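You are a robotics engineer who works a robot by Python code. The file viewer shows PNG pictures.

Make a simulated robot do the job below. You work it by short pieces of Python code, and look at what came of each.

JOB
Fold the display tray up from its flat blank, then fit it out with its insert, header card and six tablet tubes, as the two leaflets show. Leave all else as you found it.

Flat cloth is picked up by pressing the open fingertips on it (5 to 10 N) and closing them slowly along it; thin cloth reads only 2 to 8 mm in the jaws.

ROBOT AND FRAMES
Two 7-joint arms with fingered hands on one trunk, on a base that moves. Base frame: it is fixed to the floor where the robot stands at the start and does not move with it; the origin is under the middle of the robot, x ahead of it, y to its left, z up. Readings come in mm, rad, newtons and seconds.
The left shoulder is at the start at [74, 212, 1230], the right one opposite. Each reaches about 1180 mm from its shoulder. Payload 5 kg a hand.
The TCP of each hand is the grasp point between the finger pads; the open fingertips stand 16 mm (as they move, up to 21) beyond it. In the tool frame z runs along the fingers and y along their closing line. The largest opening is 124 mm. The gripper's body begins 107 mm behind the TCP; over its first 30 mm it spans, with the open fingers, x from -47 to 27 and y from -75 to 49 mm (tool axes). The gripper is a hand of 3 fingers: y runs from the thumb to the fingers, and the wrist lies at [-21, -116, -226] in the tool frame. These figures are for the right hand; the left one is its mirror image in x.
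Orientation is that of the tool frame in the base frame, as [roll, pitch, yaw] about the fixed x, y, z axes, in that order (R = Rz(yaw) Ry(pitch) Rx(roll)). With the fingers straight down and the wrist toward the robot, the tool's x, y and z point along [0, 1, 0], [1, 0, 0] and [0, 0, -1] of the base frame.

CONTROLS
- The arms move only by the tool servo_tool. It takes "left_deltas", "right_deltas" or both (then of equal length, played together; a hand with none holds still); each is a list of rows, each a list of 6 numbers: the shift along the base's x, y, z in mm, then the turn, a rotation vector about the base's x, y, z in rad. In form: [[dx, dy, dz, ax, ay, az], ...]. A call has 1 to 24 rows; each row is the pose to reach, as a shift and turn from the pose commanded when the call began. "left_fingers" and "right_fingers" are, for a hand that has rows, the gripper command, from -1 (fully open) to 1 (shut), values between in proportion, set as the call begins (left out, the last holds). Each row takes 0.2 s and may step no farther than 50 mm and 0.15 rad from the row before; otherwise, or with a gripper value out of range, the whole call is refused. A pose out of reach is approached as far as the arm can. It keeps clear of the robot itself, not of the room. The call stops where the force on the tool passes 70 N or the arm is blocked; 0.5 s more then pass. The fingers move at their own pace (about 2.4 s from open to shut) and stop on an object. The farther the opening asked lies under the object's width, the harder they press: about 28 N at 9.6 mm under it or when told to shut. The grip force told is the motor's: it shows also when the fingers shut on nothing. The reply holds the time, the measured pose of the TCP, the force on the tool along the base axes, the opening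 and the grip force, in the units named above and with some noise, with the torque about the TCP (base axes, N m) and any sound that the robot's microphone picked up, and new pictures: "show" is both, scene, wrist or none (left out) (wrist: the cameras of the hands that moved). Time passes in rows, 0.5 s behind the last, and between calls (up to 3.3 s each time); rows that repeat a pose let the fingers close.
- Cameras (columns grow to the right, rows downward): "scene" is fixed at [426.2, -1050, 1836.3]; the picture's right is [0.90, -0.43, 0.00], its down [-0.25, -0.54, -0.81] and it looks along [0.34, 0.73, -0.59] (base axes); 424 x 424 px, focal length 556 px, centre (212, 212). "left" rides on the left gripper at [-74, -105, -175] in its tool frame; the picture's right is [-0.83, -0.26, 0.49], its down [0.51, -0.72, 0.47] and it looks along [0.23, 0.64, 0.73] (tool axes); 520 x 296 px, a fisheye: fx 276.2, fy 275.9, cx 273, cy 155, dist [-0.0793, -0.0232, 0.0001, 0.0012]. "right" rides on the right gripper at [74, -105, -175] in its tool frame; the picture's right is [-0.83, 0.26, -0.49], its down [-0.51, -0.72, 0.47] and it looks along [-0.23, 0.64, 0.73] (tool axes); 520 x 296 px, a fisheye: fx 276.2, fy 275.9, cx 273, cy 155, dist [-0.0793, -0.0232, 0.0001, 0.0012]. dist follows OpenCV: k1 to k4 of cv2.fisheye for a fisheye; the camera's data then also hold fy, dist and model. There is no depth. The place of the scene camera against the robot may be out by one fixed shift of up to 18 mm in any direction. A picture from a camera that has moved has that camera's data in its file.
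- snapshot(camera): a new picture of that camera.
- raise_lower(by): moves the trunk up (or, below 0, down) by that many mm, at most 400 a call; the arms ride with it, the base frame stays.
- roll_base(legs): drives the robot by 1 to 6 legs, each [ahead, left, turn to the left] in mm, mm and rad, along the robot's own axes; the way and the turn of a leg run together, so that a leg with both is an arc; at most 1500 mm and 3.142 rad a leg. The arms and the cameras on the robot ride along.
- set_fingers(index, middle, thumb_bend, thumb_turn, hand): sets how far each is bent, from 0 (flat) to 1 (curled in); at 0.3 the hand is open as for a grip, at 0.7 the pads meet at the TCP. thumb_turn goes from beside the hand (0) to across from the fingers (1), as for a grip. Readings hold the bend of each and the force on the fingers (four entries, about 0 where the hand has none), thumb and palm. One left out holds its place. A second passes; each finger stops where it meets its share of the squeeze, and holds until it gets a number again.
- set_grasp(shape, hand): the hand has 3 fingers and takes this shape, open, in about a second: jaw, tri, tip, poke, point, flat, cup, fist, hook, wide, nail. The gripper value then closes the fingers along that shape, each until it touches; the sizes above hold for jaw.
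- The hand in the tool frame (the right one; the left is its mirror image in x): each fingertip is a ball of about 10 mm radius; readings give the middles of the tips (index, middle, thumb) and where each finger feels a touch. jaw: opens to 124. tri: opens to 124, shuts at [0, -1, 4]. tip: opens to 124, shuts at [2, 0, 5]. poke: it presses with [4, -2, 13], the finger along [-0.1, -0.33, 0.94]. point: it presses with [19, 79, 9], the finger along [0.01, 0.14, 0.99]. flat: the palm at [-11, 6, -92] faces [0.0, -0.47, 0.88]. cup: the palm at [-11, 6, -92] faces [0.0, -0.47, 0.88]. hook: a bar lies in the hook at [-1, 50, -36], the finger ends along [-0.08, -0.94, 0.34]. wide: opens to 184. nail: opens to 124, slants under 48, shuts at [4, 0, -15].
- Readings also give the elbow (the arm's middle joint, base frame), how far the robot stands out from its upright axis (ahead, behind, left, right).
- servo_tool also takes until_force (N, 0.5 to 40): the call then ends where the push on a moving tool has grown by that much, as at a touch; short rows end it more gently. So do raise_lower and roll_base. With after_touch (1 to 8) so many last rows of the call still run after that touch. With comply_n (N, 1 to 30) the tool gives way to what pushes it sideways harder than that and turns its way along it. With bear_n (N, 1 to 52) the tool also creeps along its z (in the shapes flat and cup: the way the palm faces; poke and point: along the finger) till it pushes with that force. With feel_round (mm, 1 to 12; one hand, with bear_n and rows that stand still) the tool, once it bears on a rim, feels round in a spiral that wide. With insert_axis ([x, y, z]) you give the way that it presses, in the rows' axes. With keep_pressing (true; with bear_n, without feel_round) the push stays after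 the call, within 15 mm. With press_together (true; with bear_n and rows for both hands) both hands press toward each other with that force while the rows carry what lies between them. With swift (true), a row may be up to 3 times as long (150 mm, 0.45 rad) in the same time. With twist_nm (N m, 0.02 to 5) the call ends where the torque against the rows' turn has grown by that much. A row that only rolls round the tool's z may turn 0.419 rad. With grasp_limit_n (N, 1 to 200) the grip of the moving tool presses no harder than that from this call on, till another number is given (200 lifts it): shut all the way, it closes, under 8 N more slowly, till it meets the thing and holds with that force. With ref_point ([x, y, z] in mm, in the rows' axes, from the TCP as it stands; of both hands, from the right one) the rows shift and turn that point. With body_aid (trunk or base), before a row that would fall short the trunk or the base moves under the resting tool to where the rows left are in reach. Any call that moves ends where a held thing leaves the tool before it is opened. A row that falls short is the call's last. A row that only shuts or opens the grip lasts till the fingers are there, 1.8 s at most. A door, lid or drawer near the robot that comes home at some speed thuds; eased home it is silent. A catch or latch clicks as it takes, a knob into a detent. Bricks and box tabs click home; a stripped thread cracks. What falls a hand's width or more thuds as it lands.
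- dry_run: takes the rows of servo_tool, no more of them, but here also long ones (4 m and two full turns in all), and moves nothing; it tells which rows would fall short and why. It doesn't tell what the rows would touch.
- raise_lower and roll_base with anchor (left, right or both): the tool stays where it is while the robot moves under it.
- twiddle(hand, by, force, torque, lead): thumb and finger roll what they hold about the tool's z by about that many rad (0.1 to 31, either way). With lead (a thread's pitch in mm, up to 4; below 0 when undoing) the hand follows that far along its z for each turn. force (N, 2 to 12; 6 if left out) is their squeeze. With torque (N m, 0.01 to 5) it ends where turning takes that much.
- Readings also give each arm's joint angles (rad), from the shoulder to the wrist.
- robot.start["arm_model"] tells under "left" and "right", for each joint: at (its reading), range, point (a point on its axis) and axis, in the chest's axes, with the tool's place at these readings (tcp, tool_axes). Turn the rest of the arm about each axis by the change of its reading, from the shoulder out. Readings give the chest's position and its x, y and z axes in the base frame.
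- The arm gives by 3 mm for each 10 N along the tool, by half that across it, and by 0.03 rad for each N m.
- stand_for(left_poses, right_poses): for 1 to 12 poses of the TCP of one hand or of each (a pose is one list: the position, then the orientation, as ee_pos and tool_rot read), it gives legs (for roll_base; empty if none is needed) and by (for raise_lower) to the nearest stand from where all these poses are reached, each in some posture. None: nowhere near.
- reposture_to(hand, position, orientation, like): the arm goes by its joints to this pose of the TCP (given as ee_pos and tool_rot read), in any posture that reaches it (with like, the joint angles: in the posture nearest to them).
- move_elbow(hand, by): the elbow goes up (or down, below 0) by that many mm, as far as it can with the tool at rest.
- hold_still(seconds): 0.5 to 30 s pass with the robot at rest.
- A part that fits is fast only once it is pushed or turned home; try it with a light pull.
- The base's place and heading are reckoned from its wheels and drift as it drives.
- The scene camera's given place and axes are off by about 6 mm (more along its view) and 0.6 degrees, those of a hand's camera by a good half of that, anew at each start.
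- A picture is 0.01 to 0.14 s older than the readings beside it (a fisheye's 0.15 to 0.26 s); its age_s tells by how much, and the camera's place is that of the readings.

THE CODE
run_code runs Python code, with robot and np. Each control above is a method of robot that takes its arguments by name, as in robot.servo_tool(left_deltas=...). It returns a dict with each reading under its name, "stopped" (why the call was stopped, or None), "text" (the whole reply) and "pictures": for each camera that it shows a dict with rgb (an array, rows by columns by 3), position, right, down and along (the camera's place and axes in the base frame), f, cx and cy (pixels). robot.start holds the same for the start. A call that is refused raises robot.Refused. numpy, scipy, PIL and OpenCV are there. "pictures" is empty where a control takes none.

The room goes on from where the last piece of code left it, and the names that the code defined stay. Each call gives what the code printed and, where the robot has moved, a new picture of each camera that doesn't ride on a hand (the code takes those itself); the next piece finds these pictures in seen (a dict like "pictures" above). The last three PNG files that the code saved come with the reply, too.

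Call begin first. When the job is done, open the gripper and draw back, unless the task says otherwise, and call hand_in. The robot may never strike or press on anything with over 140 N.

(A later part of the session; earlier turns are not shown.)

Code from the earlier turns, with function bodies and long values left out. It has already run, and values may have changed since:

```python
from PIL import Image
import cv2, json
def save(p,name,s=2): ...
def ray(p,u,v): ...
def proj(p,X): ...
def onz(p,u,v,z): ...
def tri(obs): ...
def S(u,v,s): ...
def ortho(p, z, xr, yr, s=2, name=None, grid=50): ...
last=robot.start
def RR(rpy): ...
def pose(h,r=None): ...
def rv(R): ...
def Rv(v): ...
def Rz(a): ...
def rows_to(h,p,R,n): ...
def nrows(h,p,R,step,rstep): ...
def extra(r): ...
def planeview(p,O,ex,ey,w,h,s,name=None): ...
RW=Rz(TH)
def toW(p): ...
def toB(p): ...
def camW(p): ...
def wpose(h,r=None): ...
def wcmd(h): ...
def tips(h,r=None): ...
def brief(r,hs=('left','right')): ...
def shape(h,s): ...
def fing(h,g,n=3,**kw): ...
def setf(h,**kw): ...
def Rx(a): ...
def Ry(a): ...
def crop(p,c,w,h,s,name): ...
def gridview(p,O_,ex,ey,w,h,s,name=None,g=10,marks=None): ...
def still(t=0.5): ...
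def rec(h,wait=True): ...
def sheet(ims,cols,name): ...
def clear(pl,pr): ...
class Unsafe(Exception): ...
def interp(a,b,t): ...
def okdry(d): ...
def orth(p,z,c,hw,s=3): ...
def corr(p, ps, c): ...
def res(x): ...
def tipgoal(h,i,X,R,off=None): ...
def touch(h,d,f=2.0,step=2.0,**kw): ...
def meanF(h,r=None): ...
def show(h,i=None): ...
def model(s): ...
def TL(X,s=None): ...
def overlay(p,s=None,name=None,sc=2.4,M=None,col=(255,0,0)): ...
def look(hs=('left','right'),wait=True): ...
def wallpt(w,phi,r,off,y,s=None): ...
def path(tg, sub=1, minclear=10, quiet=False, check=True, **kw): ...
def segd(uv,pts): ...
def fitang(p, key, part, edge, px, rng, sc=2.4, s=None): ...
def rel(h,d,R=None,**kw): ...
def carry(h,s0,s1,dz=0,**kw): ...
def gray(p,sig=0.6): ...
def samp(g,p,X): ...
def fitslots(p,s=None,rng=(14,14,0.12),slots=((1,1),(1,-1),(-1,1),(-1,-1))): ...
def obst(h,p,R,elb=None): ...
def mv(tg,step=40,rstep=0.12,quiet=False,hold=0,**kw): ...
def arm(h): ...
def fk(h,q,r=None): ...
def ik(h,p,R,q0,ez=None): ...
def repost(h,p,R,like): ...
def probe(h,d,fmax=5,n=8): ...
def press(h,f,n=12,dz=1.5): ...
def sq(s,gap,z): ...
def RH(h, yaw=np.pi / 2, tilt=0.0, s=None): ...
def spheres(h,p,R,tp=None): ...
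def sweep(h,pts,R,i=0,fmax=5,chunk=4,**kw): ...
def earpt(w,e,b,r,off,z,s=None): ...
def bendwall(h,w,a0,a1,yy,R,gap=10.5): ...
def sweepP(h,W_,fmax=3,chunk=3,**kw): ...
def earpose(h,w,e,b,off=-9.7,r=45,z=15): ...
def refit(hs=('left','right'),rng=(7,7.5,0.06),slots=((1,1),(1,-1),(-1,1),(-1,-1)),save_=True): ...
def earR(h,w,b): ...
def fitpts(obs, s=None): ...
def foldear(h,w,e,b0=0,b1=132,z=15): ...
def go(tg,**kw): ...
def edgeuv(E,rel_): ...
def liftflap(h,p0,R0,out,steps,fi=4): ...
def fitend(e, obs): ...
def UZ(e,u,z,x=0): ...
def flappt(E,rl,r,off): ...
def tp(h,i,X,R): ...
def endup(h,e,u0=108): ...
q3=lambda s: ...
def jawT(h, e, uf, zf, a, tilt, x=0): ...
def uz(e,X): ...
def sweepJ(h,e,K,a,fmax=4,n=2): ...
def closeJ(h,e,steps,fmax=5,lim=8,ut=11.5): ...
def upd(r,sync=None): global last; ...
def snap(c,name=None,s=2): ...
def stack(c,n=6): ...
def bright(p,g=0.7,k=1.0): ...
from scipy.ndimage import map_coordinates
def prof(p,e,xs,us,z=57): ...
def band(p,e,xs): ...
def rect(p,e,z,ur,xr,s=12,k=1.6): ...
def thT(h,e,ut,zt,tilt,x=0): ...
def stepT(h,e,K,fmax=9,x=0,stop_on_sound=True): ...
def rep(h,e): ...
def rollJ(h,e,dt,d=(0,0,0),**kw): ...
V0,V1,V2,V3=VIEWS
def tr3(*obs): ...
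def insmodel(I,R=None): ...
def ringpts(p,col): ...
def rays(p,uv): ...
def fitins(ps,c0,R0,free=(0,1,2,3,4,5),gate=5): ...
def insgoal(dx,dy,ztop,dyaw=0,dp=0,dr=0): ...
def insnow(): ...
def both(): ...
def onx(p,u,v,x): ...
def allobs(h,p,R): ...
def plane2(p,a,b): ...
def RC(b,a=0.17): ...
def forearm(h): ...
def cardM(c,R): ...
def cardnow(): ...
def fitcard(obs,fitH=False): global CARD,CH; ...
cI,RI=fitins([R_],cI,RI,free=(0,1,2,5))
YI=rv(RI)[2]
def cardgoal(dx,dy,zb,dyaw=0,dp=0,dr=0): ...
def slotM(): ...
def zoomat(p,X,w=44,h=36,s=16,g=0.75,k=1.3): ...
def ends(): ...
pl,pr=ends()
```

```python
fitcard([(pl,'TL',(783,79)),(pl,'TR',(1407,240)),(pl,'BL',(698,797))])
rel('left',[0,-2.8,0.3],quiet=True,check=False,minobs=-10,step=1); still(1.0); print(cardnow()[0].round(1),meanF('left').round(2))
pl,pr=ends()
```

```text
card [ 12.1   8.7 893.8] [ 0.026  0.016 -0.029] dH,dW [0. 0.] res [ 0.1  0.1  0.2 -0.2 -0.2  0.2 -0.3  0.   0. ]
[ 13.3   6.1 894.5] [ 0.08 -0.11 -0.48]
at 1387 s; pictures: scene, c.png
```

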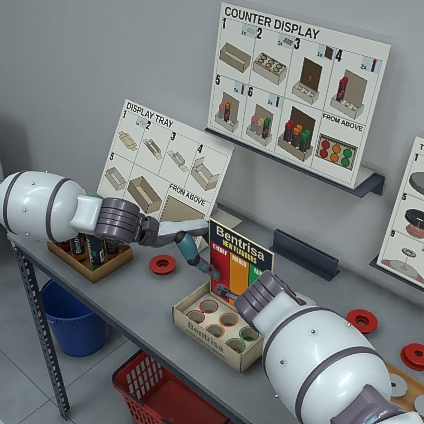

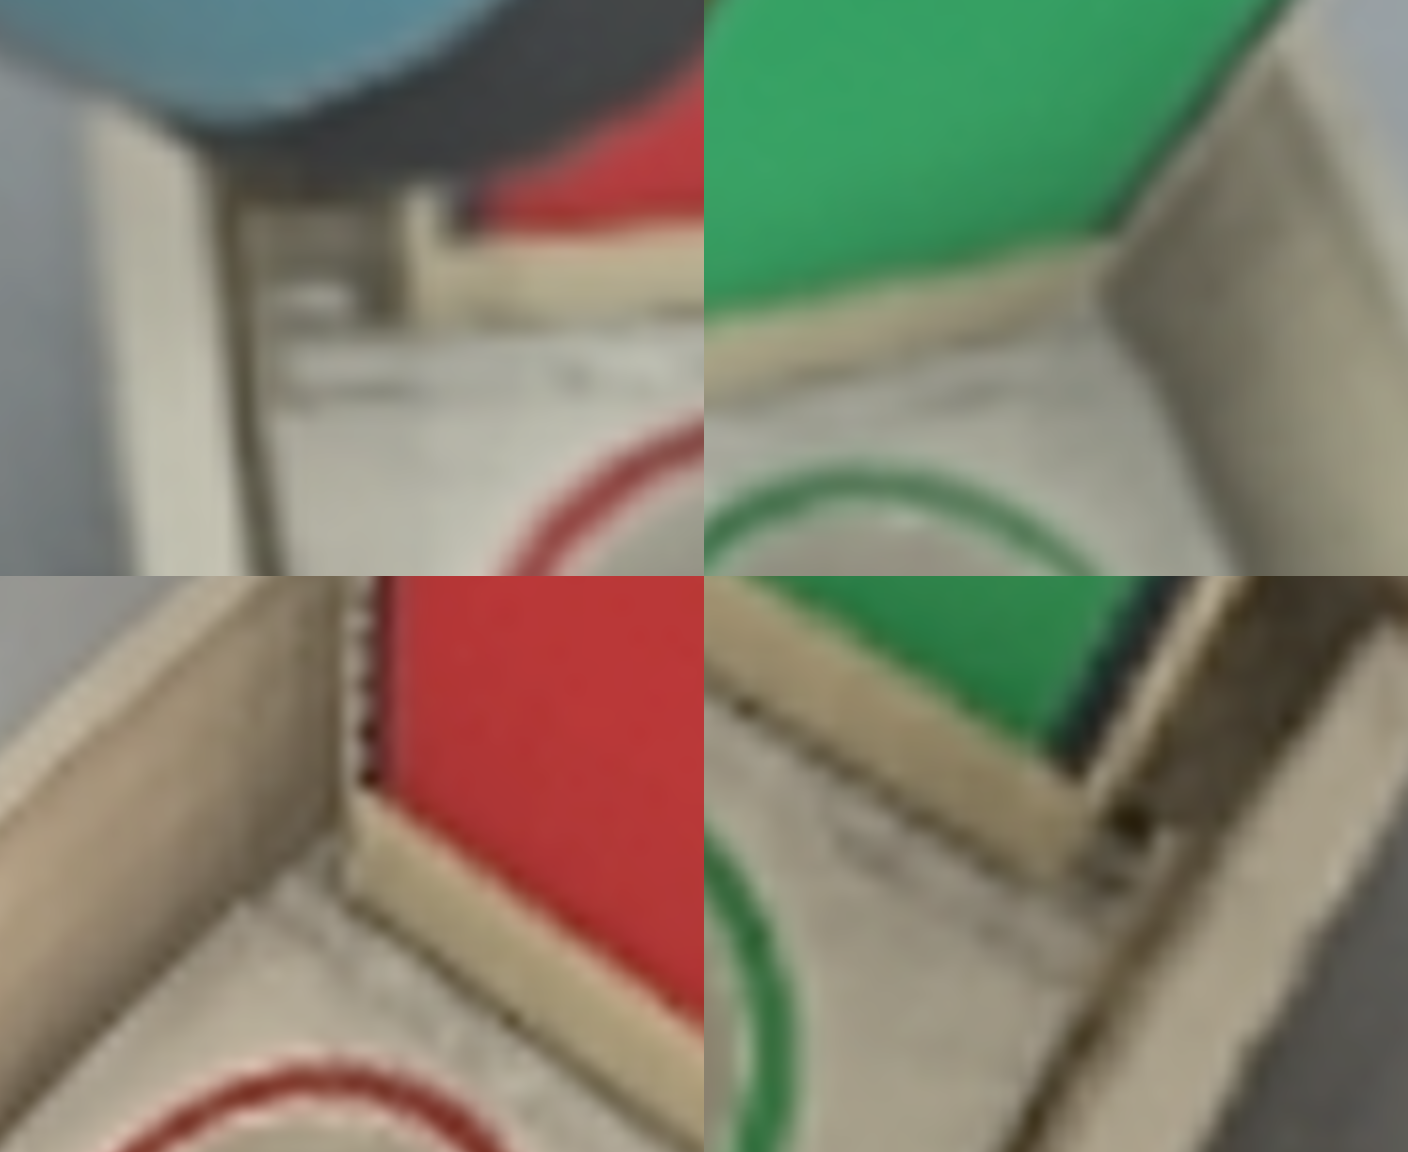

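```python
rel('left',[0,1.1,0.3],quiet=True,check=False,minobs=-10,step=1); still(1.0); print(cardnow()[0].round(1),meanF('left').round(2))
pl,pr=ends(); overlay(pl,name='left.png',M=slotM(),sc=3);
```

```text
[ 11.6   6.7 894.5] [ 0.07 -0.21 -0.27]
at 1388 s; pictures: scene, c.png, left.png
```

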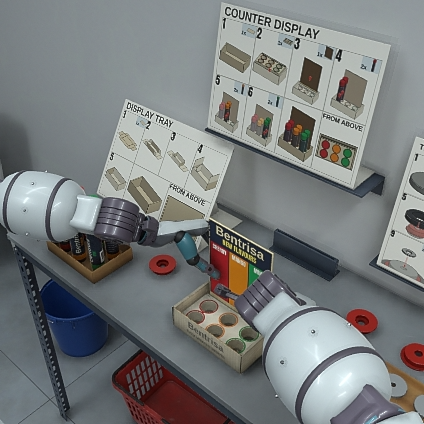

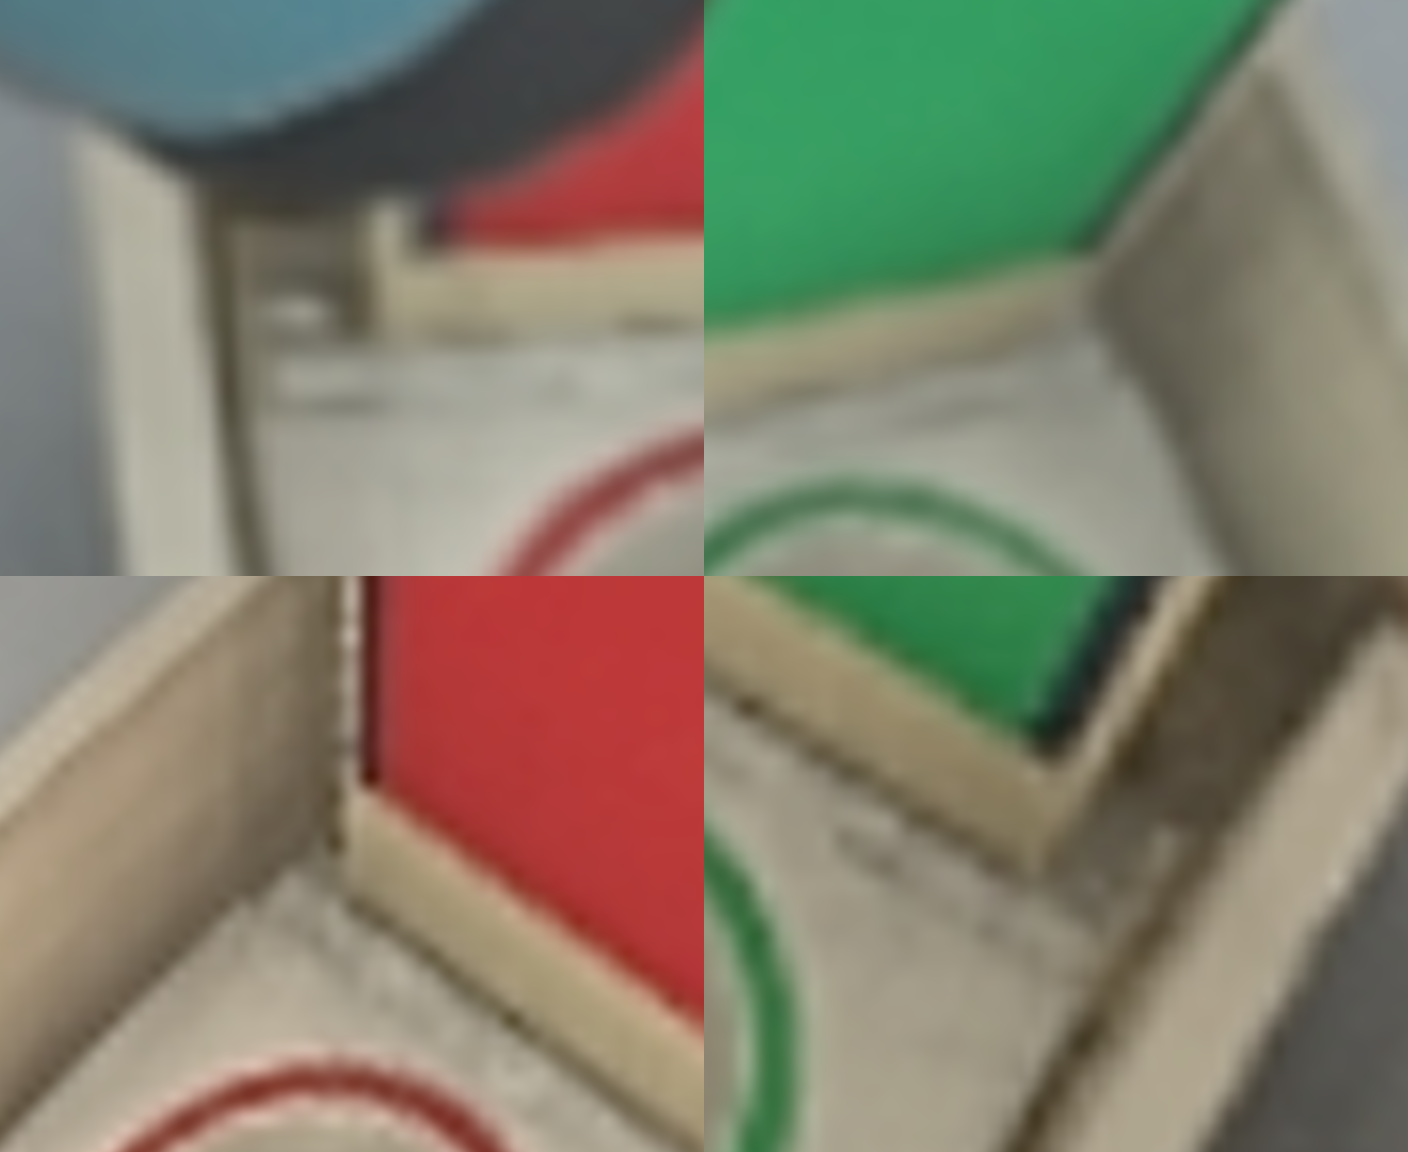

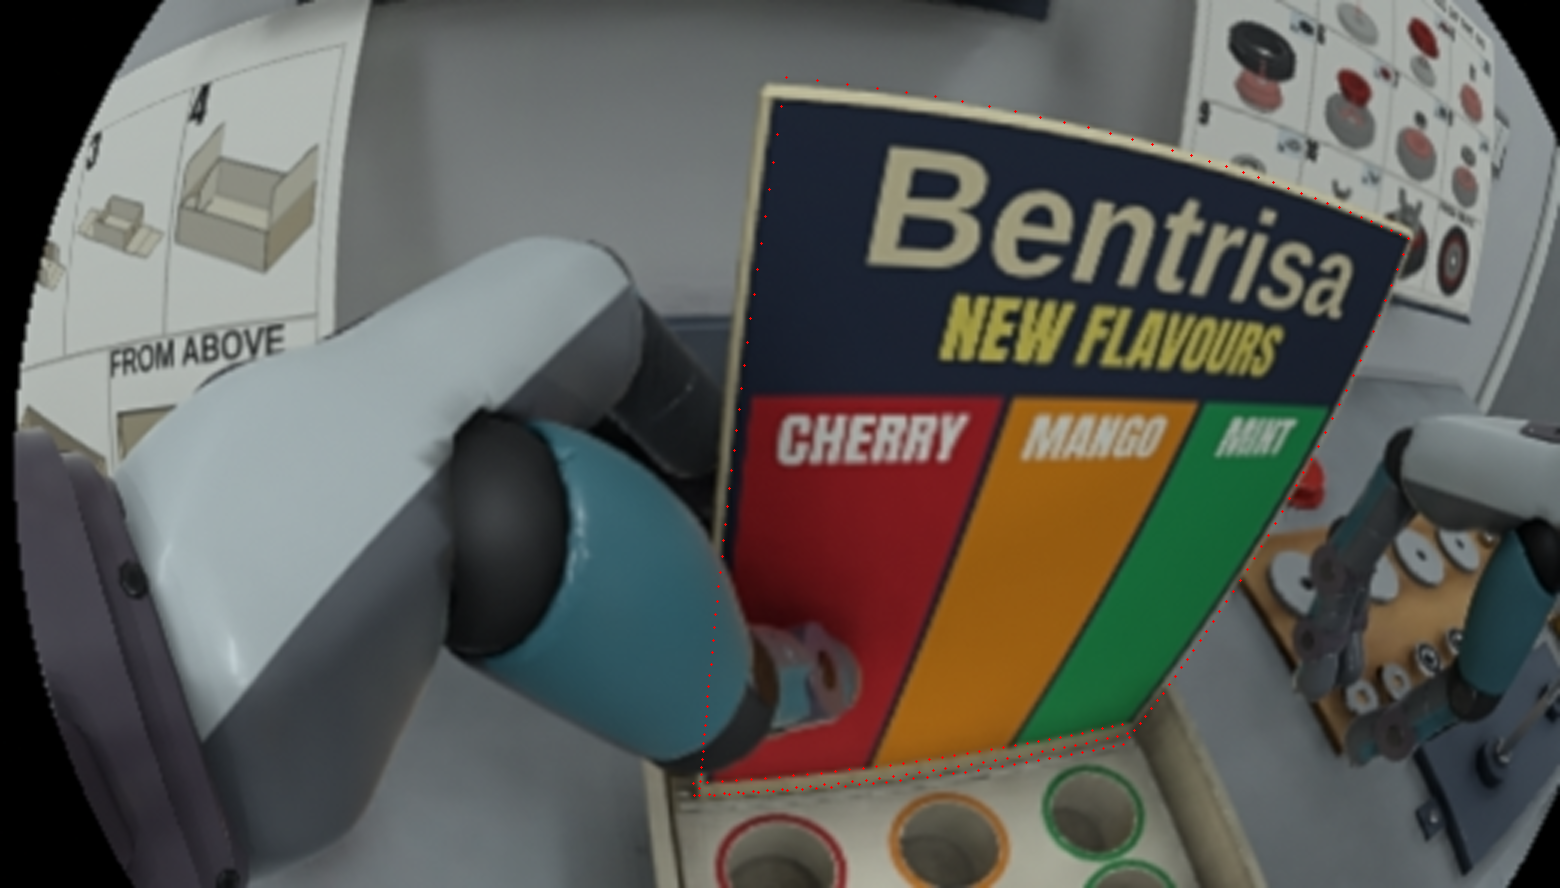

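```python
fitcard([(pl,'TL',(762,84)),(pl,'TR',(1413,235)),(pl,'BL',(702,799)),(pl,'BR',(1131,737))])
for k in range(3):
    rel('left',[0,0,-2],quiet=True,check=False,minobs=-10,step=2); still(); F=meanF('left'); print(cardnow()[0].round(1),F.round(2))
    if F[2]>0.8: break
pl,pr=ends(); overlay(pl,name='left.png',M=slotM(),sc=3);
```

```text
card [ 11.7   5.3 895.4] [ 0.002  0.001 -0.032] dH,dW [0. 0.] res [ 0.2  0.5  0.  -0.9  0.2 -1.2 -0.6  1.   0.8  0.   0. ]
[ 12.2   5.8 894. ] [ 0.38  0.07 -0.27]
[ 11.1   6.5 892.6] [0.2 0.2 0. ]
[ 12.7   6.7 890.9] [ 0.05 -0.04 -0.74]
at 1391 s; pictures: scene, c.png, left.png
```

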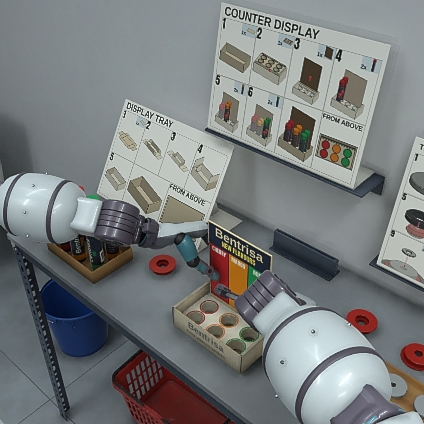

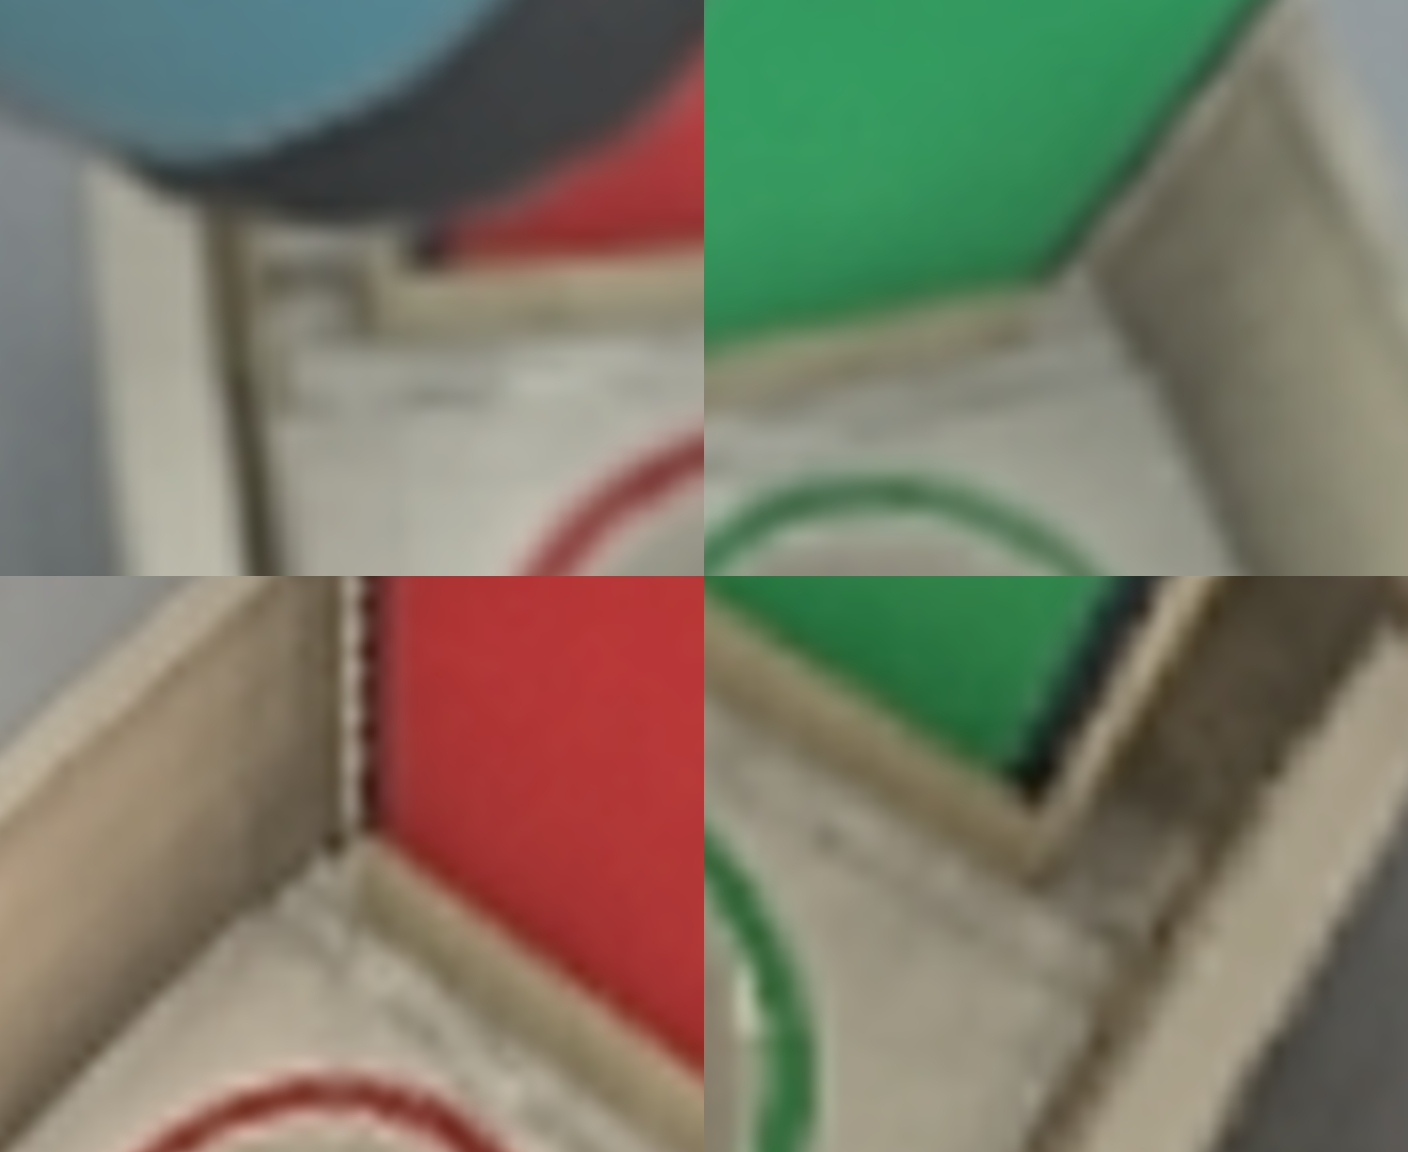

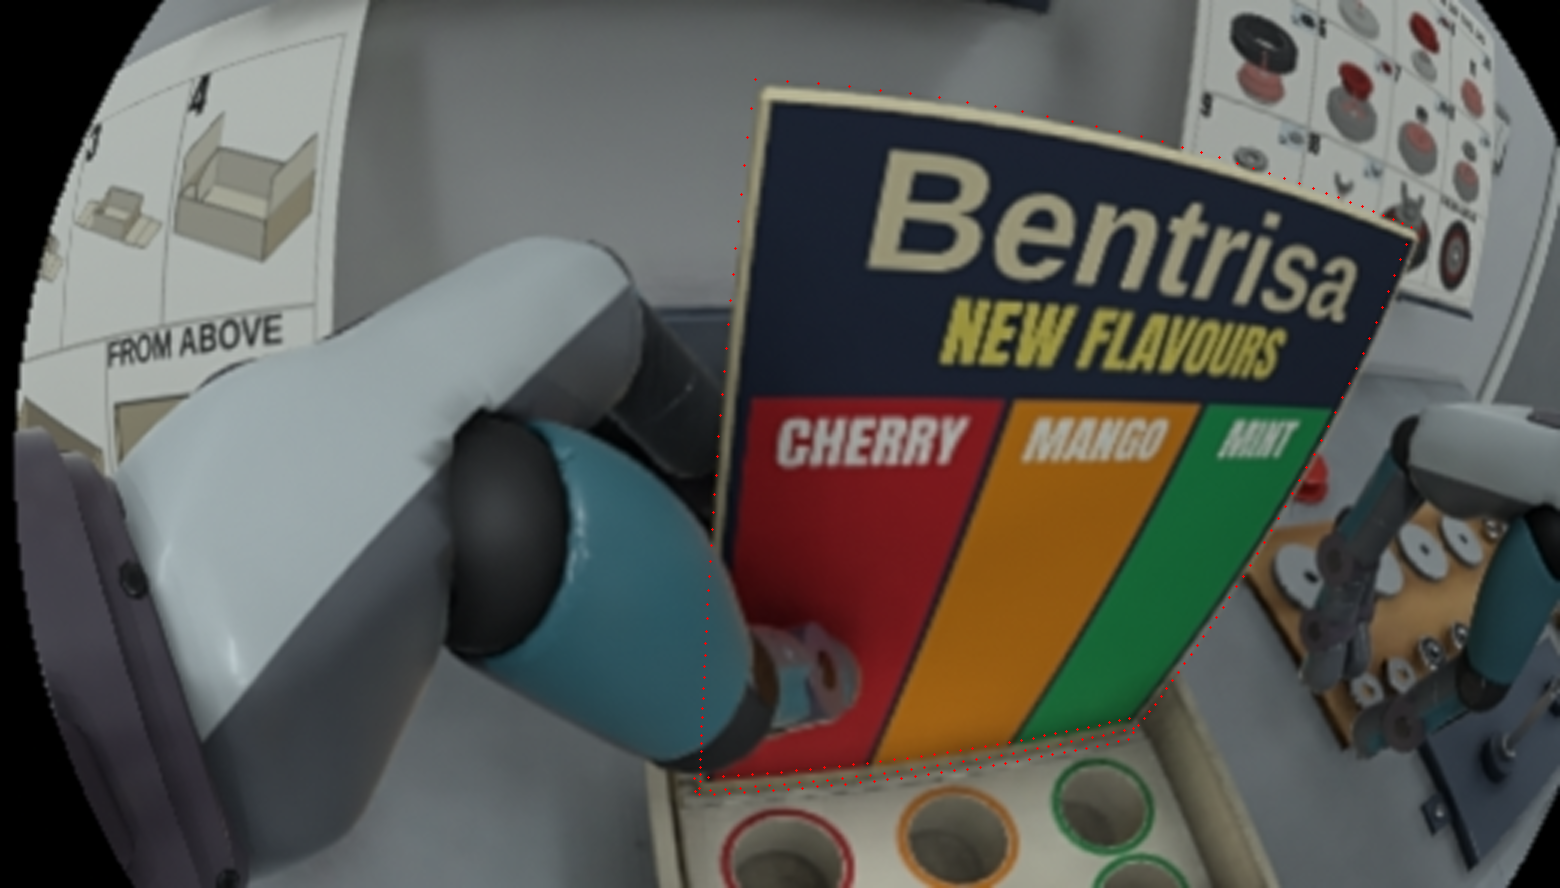

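```python
r=rel('left',[0.8,0,-33],quiet=True,minobs=-10,step=2,until_force=2.5); still(); print(cardnow()[0].round(1),meanF('left').round(2),last['left_finger forces'],forearm('left'))
pl,pr=ends(); overlay(pl,name='left.png',M=slotM(),sc=3); overlay(pr,name='right.png',M=slotM(),sc=3);
```

```text
[msg] 1394.0 stopped in row 11 (left hand): the force on the tool changed by as much as was asked; the commanded pose now lies on the row's line, as far along as the tool got
  >> stopped in row 11 (left hand): the force on the tool changed by as much as was asked; the commanded pose now lies on the row's line, as far along as the tool got
[ 13.5   6.1 873. ] [-0.18  0.31  1.  ] [6.7, 4.0, 0.1, 0.0, 10.7, 0.0] (62, 130, 'tubes')
at 1394 s; pictures: scene, c.png, left.png, right.png
```

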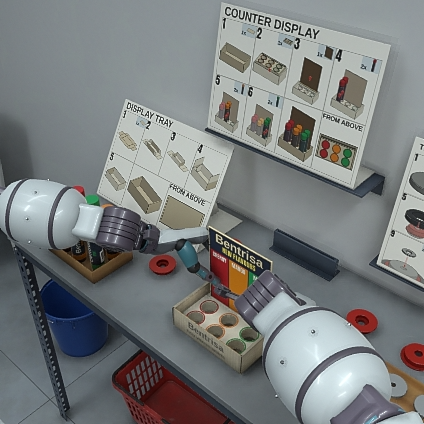

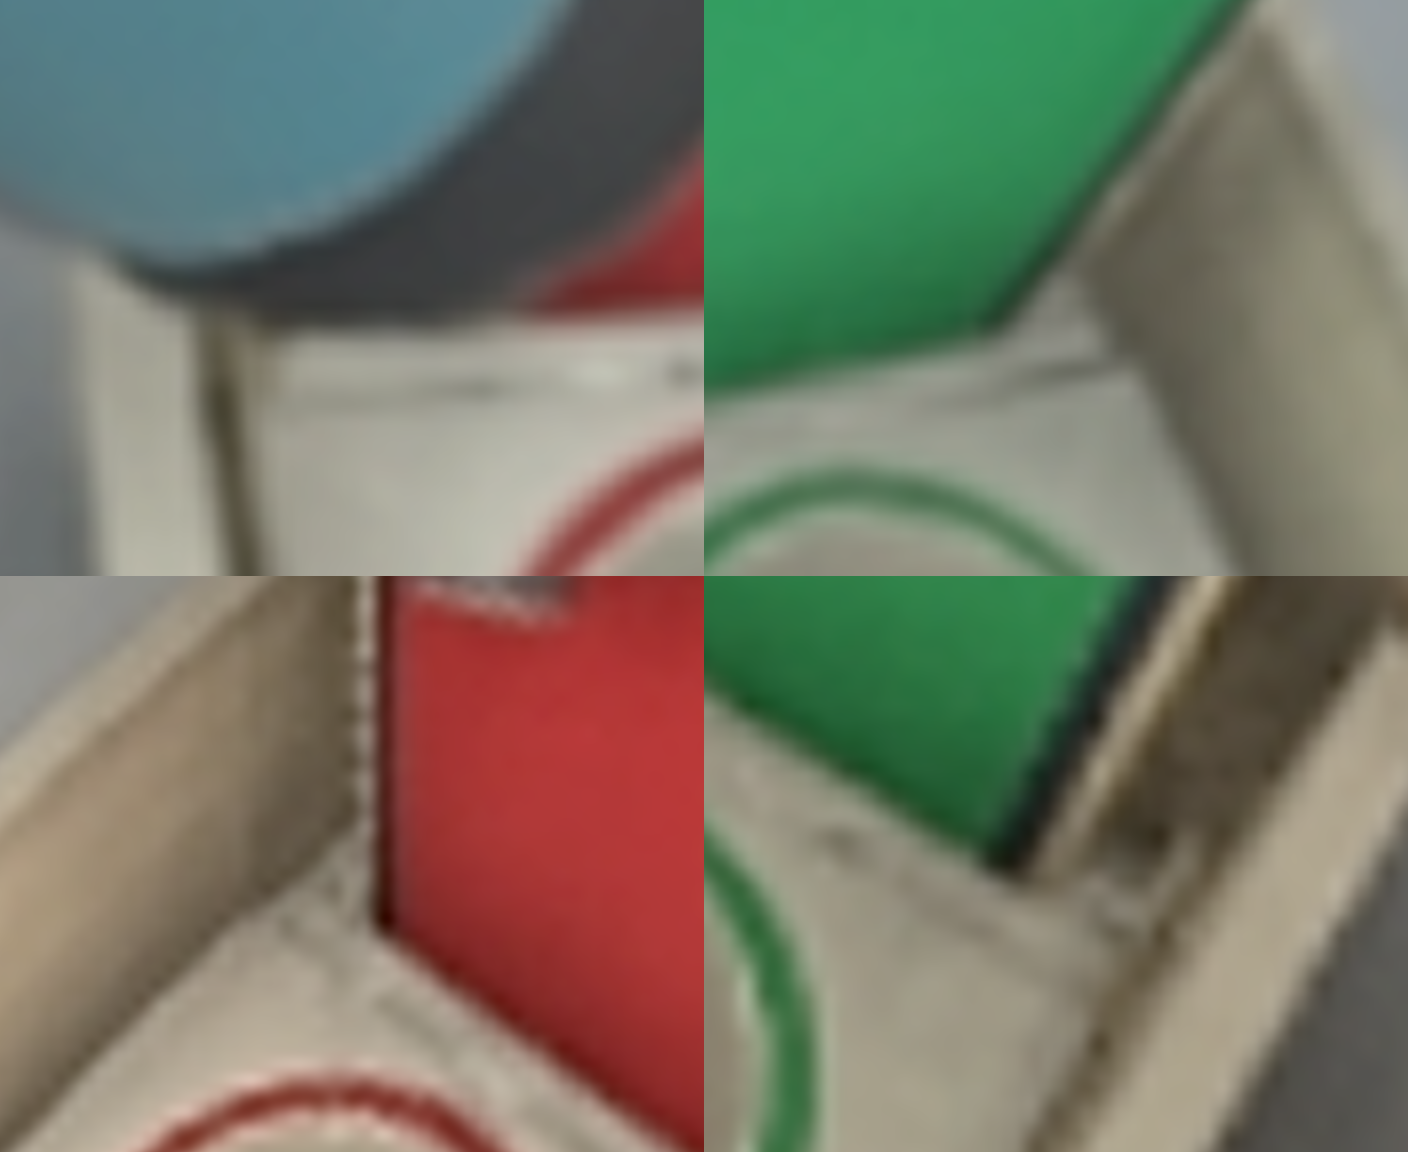

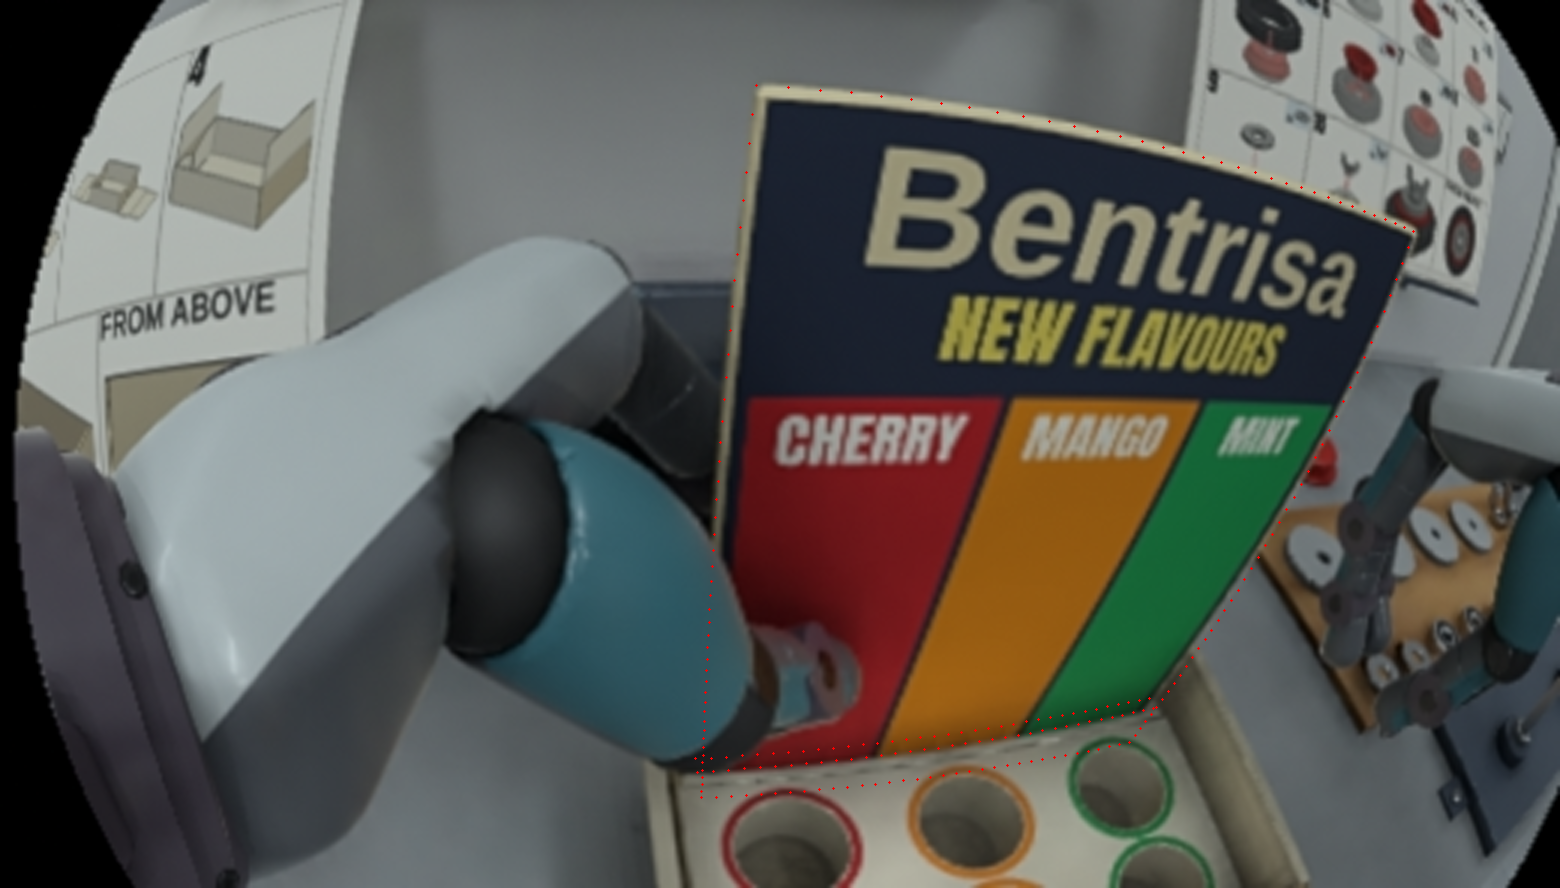

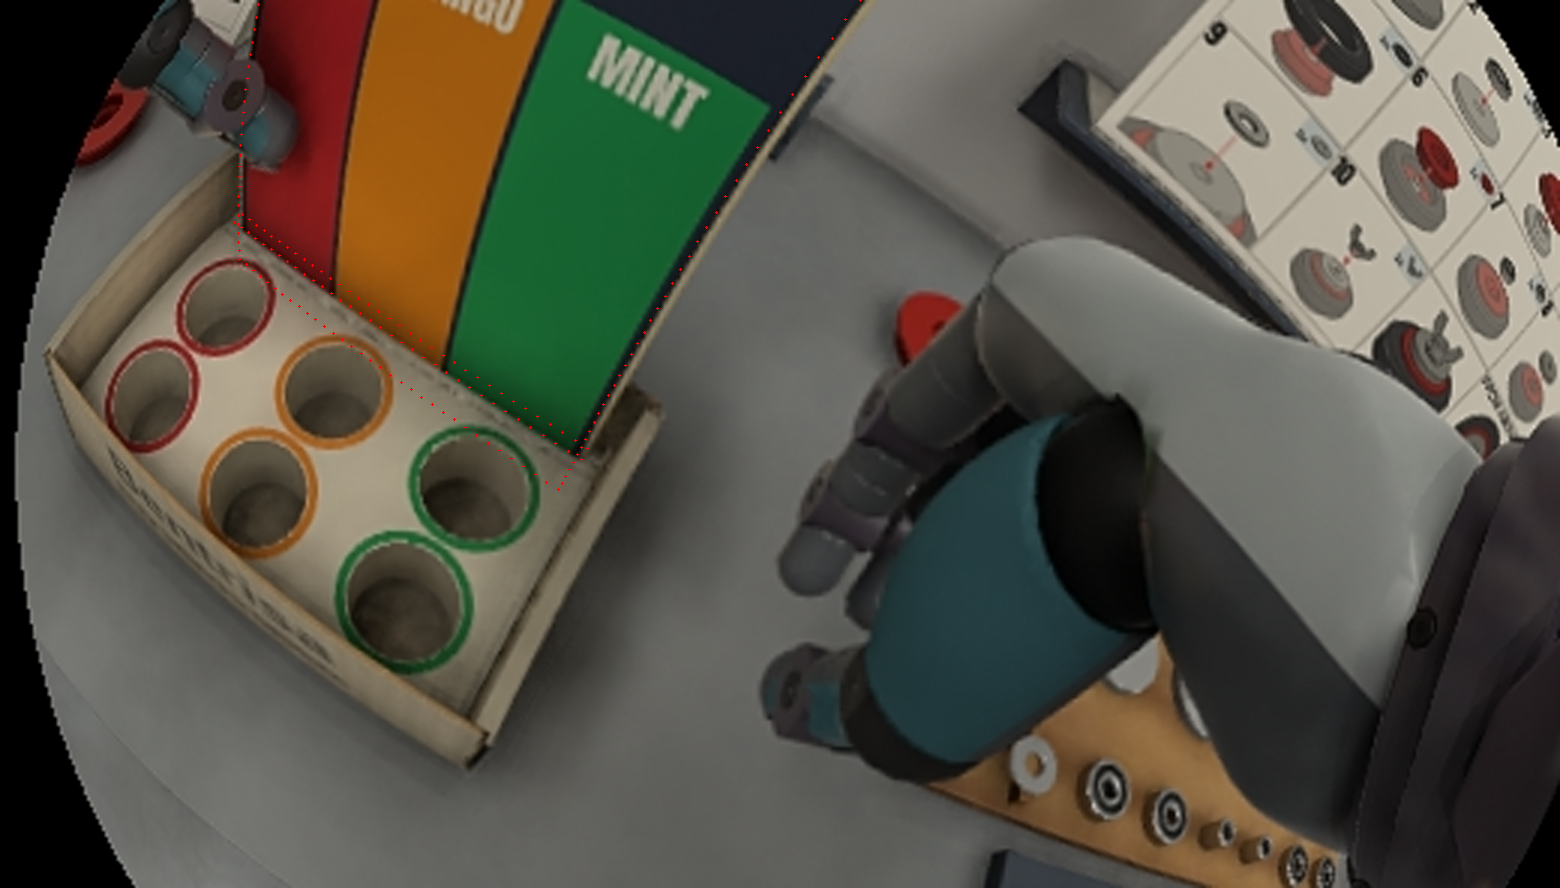

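```python
def cardmark(p):
    # height of the colour fields' upper edge in the card's plane, at three places
    out=[]
    for y in (-72,-45,-5):
        zs=np.arange(980,1080,0.2); X=np.c_[np.full_like(zs,12.5),np.full_like(zs,y+6),zs]; uv=proj(p,X); ok=(uv[:,1]>1)
        a=map_coordinates(p['rgb'][...,1].astype(float),[uv[ok,1],uv[ok,0]],order=3); out.append(round(zs[ok][np.gradient(a).argmin()],1))
    return out
print(cardmark(pr))
for k in range(5):
    rel('left',[0,0,-1.2],quiet=True,check=False,minobs=-10,step=2); still(); F=meanF('left'); print(cardnow()[0].round(1),F.round(2),(RW.T@np.array(last['left_ft_torque'])).round(2),cardmark(stack('right',2)))
    if F[2]>6: break
overlay(stack('left',2),name='left.png',M=slotM(),sc=3);
```

```text
[np.float64(1040.0), np.float64(1036.0), np.float64(1025.8)]
[ 13.2   6.2 872.7] [-0.01  0.16  2.07] [-0.06 -0.02  0.02] [np.float64(1039.8), np.float64(1035.6), np.float64(1024.8)]
[ 13.1   6.3 872.5] [-0.41 -0.18  4.33] [-0.06  0.    0.02] [np.float64(1039.4), np.float64(1039.6), np.float64(1024.6)]
[ 12.3   4.7 873.4] [ 0.06 -0.13  6.26] [-0.05  0.01 -0.02] [np.float64(1039.2), np.float64(1039.4), np.float64(1024.4)]
at 1397 s; pictures: scene, left.png
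```

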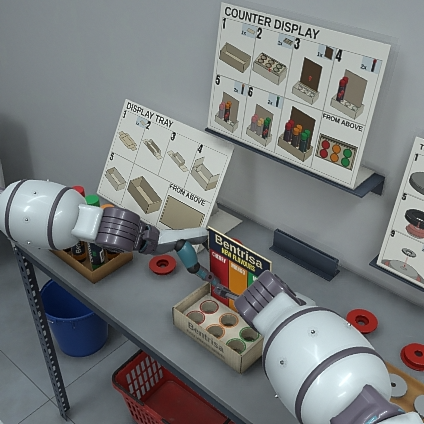

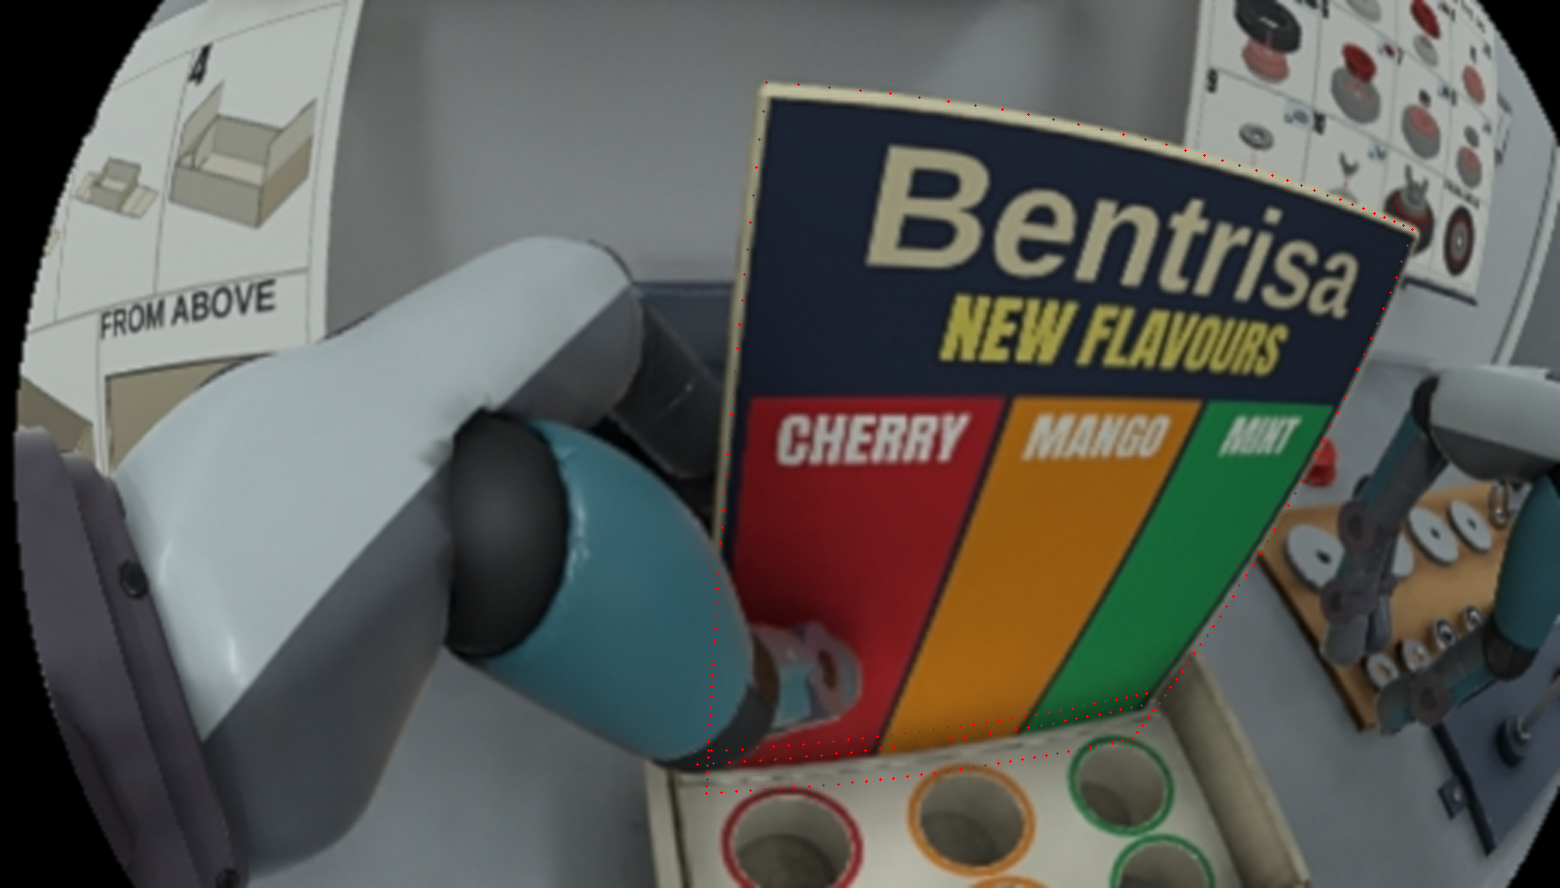

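```python
rel('left',[0,0,3.0],quiet=True,check=False,minobs=-10,step=2); still(); print(meanF('left').round(2))
im=planeview(V1,[325,340,1450],[0,-1,0],np.array([-0.26,0,-0.966]),480,360,9); Image.fromarray(im[160*9:290*9,235*9:345*9]).save('c.png')
```

```text
[-0.12 -0.59  1.27]
at 1398 s; pictures: scene, c.png
```

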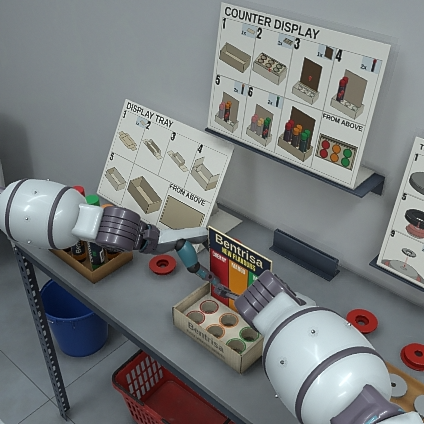

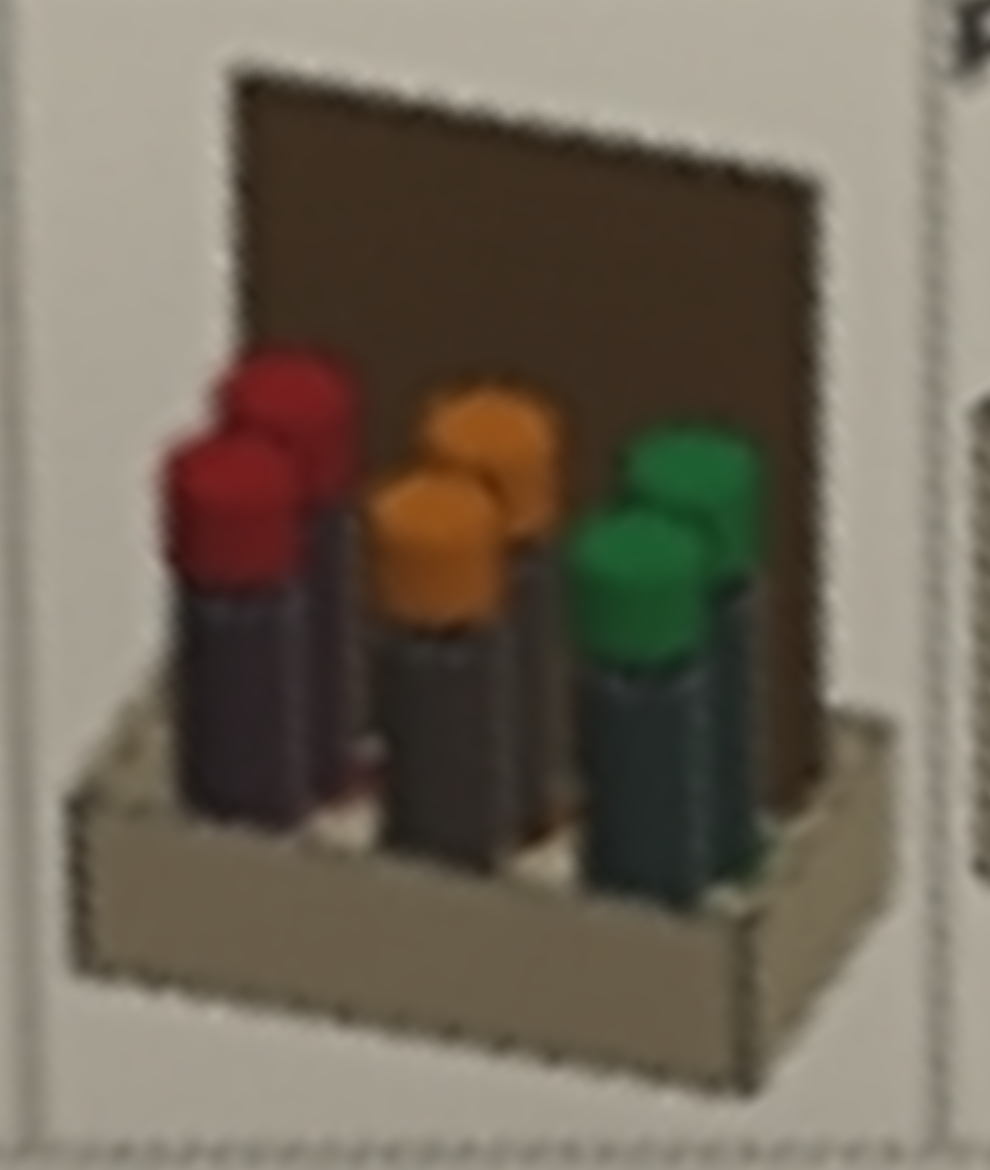

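```python
fing('left',0.68,n=4); still(); print(last['left_finger forces'],meanF('left').round(2))
r=rel('left',[0,50,35],quiet=True,minobs=-10,step=5,until_force=1.5)
r=rel('left',[-30,50,90],quiet=True,step=12); still(); arm('left'); print(wpose('left')[0].round())
pr=stack('right',4); pl=stack('left',4); save(pr,'right.png',3); save(pl,'left.png',3)
cI,RI=fitins([pr],cI,RI,free=(0,1,2,5)); print(cI.round(1),rv(RI).round(3)); print(cardmark(pr))
```

```text
[0.1, 0.0, 0.0, 0.1, 0.0, 0.0] [-0.09  0.37 -0.2 ]
left [1.855, 1.169, -1.45, 2.1, 1.023, -0.66, 1.447] [-453.  650. 1228.] (144.6593355430817, 'palm', 'tubes')
[ -16.  165. 1086.]
n [411, 702, 536] rms 0.89
[-39.5   5.6 894.4] [ 0.001  0.003 -0.013]
[np.float64(1040.0), np.float64(1040.0), np.float64(1024.6)]
at 1407 s; pictures: scene, right.png, left.png
```

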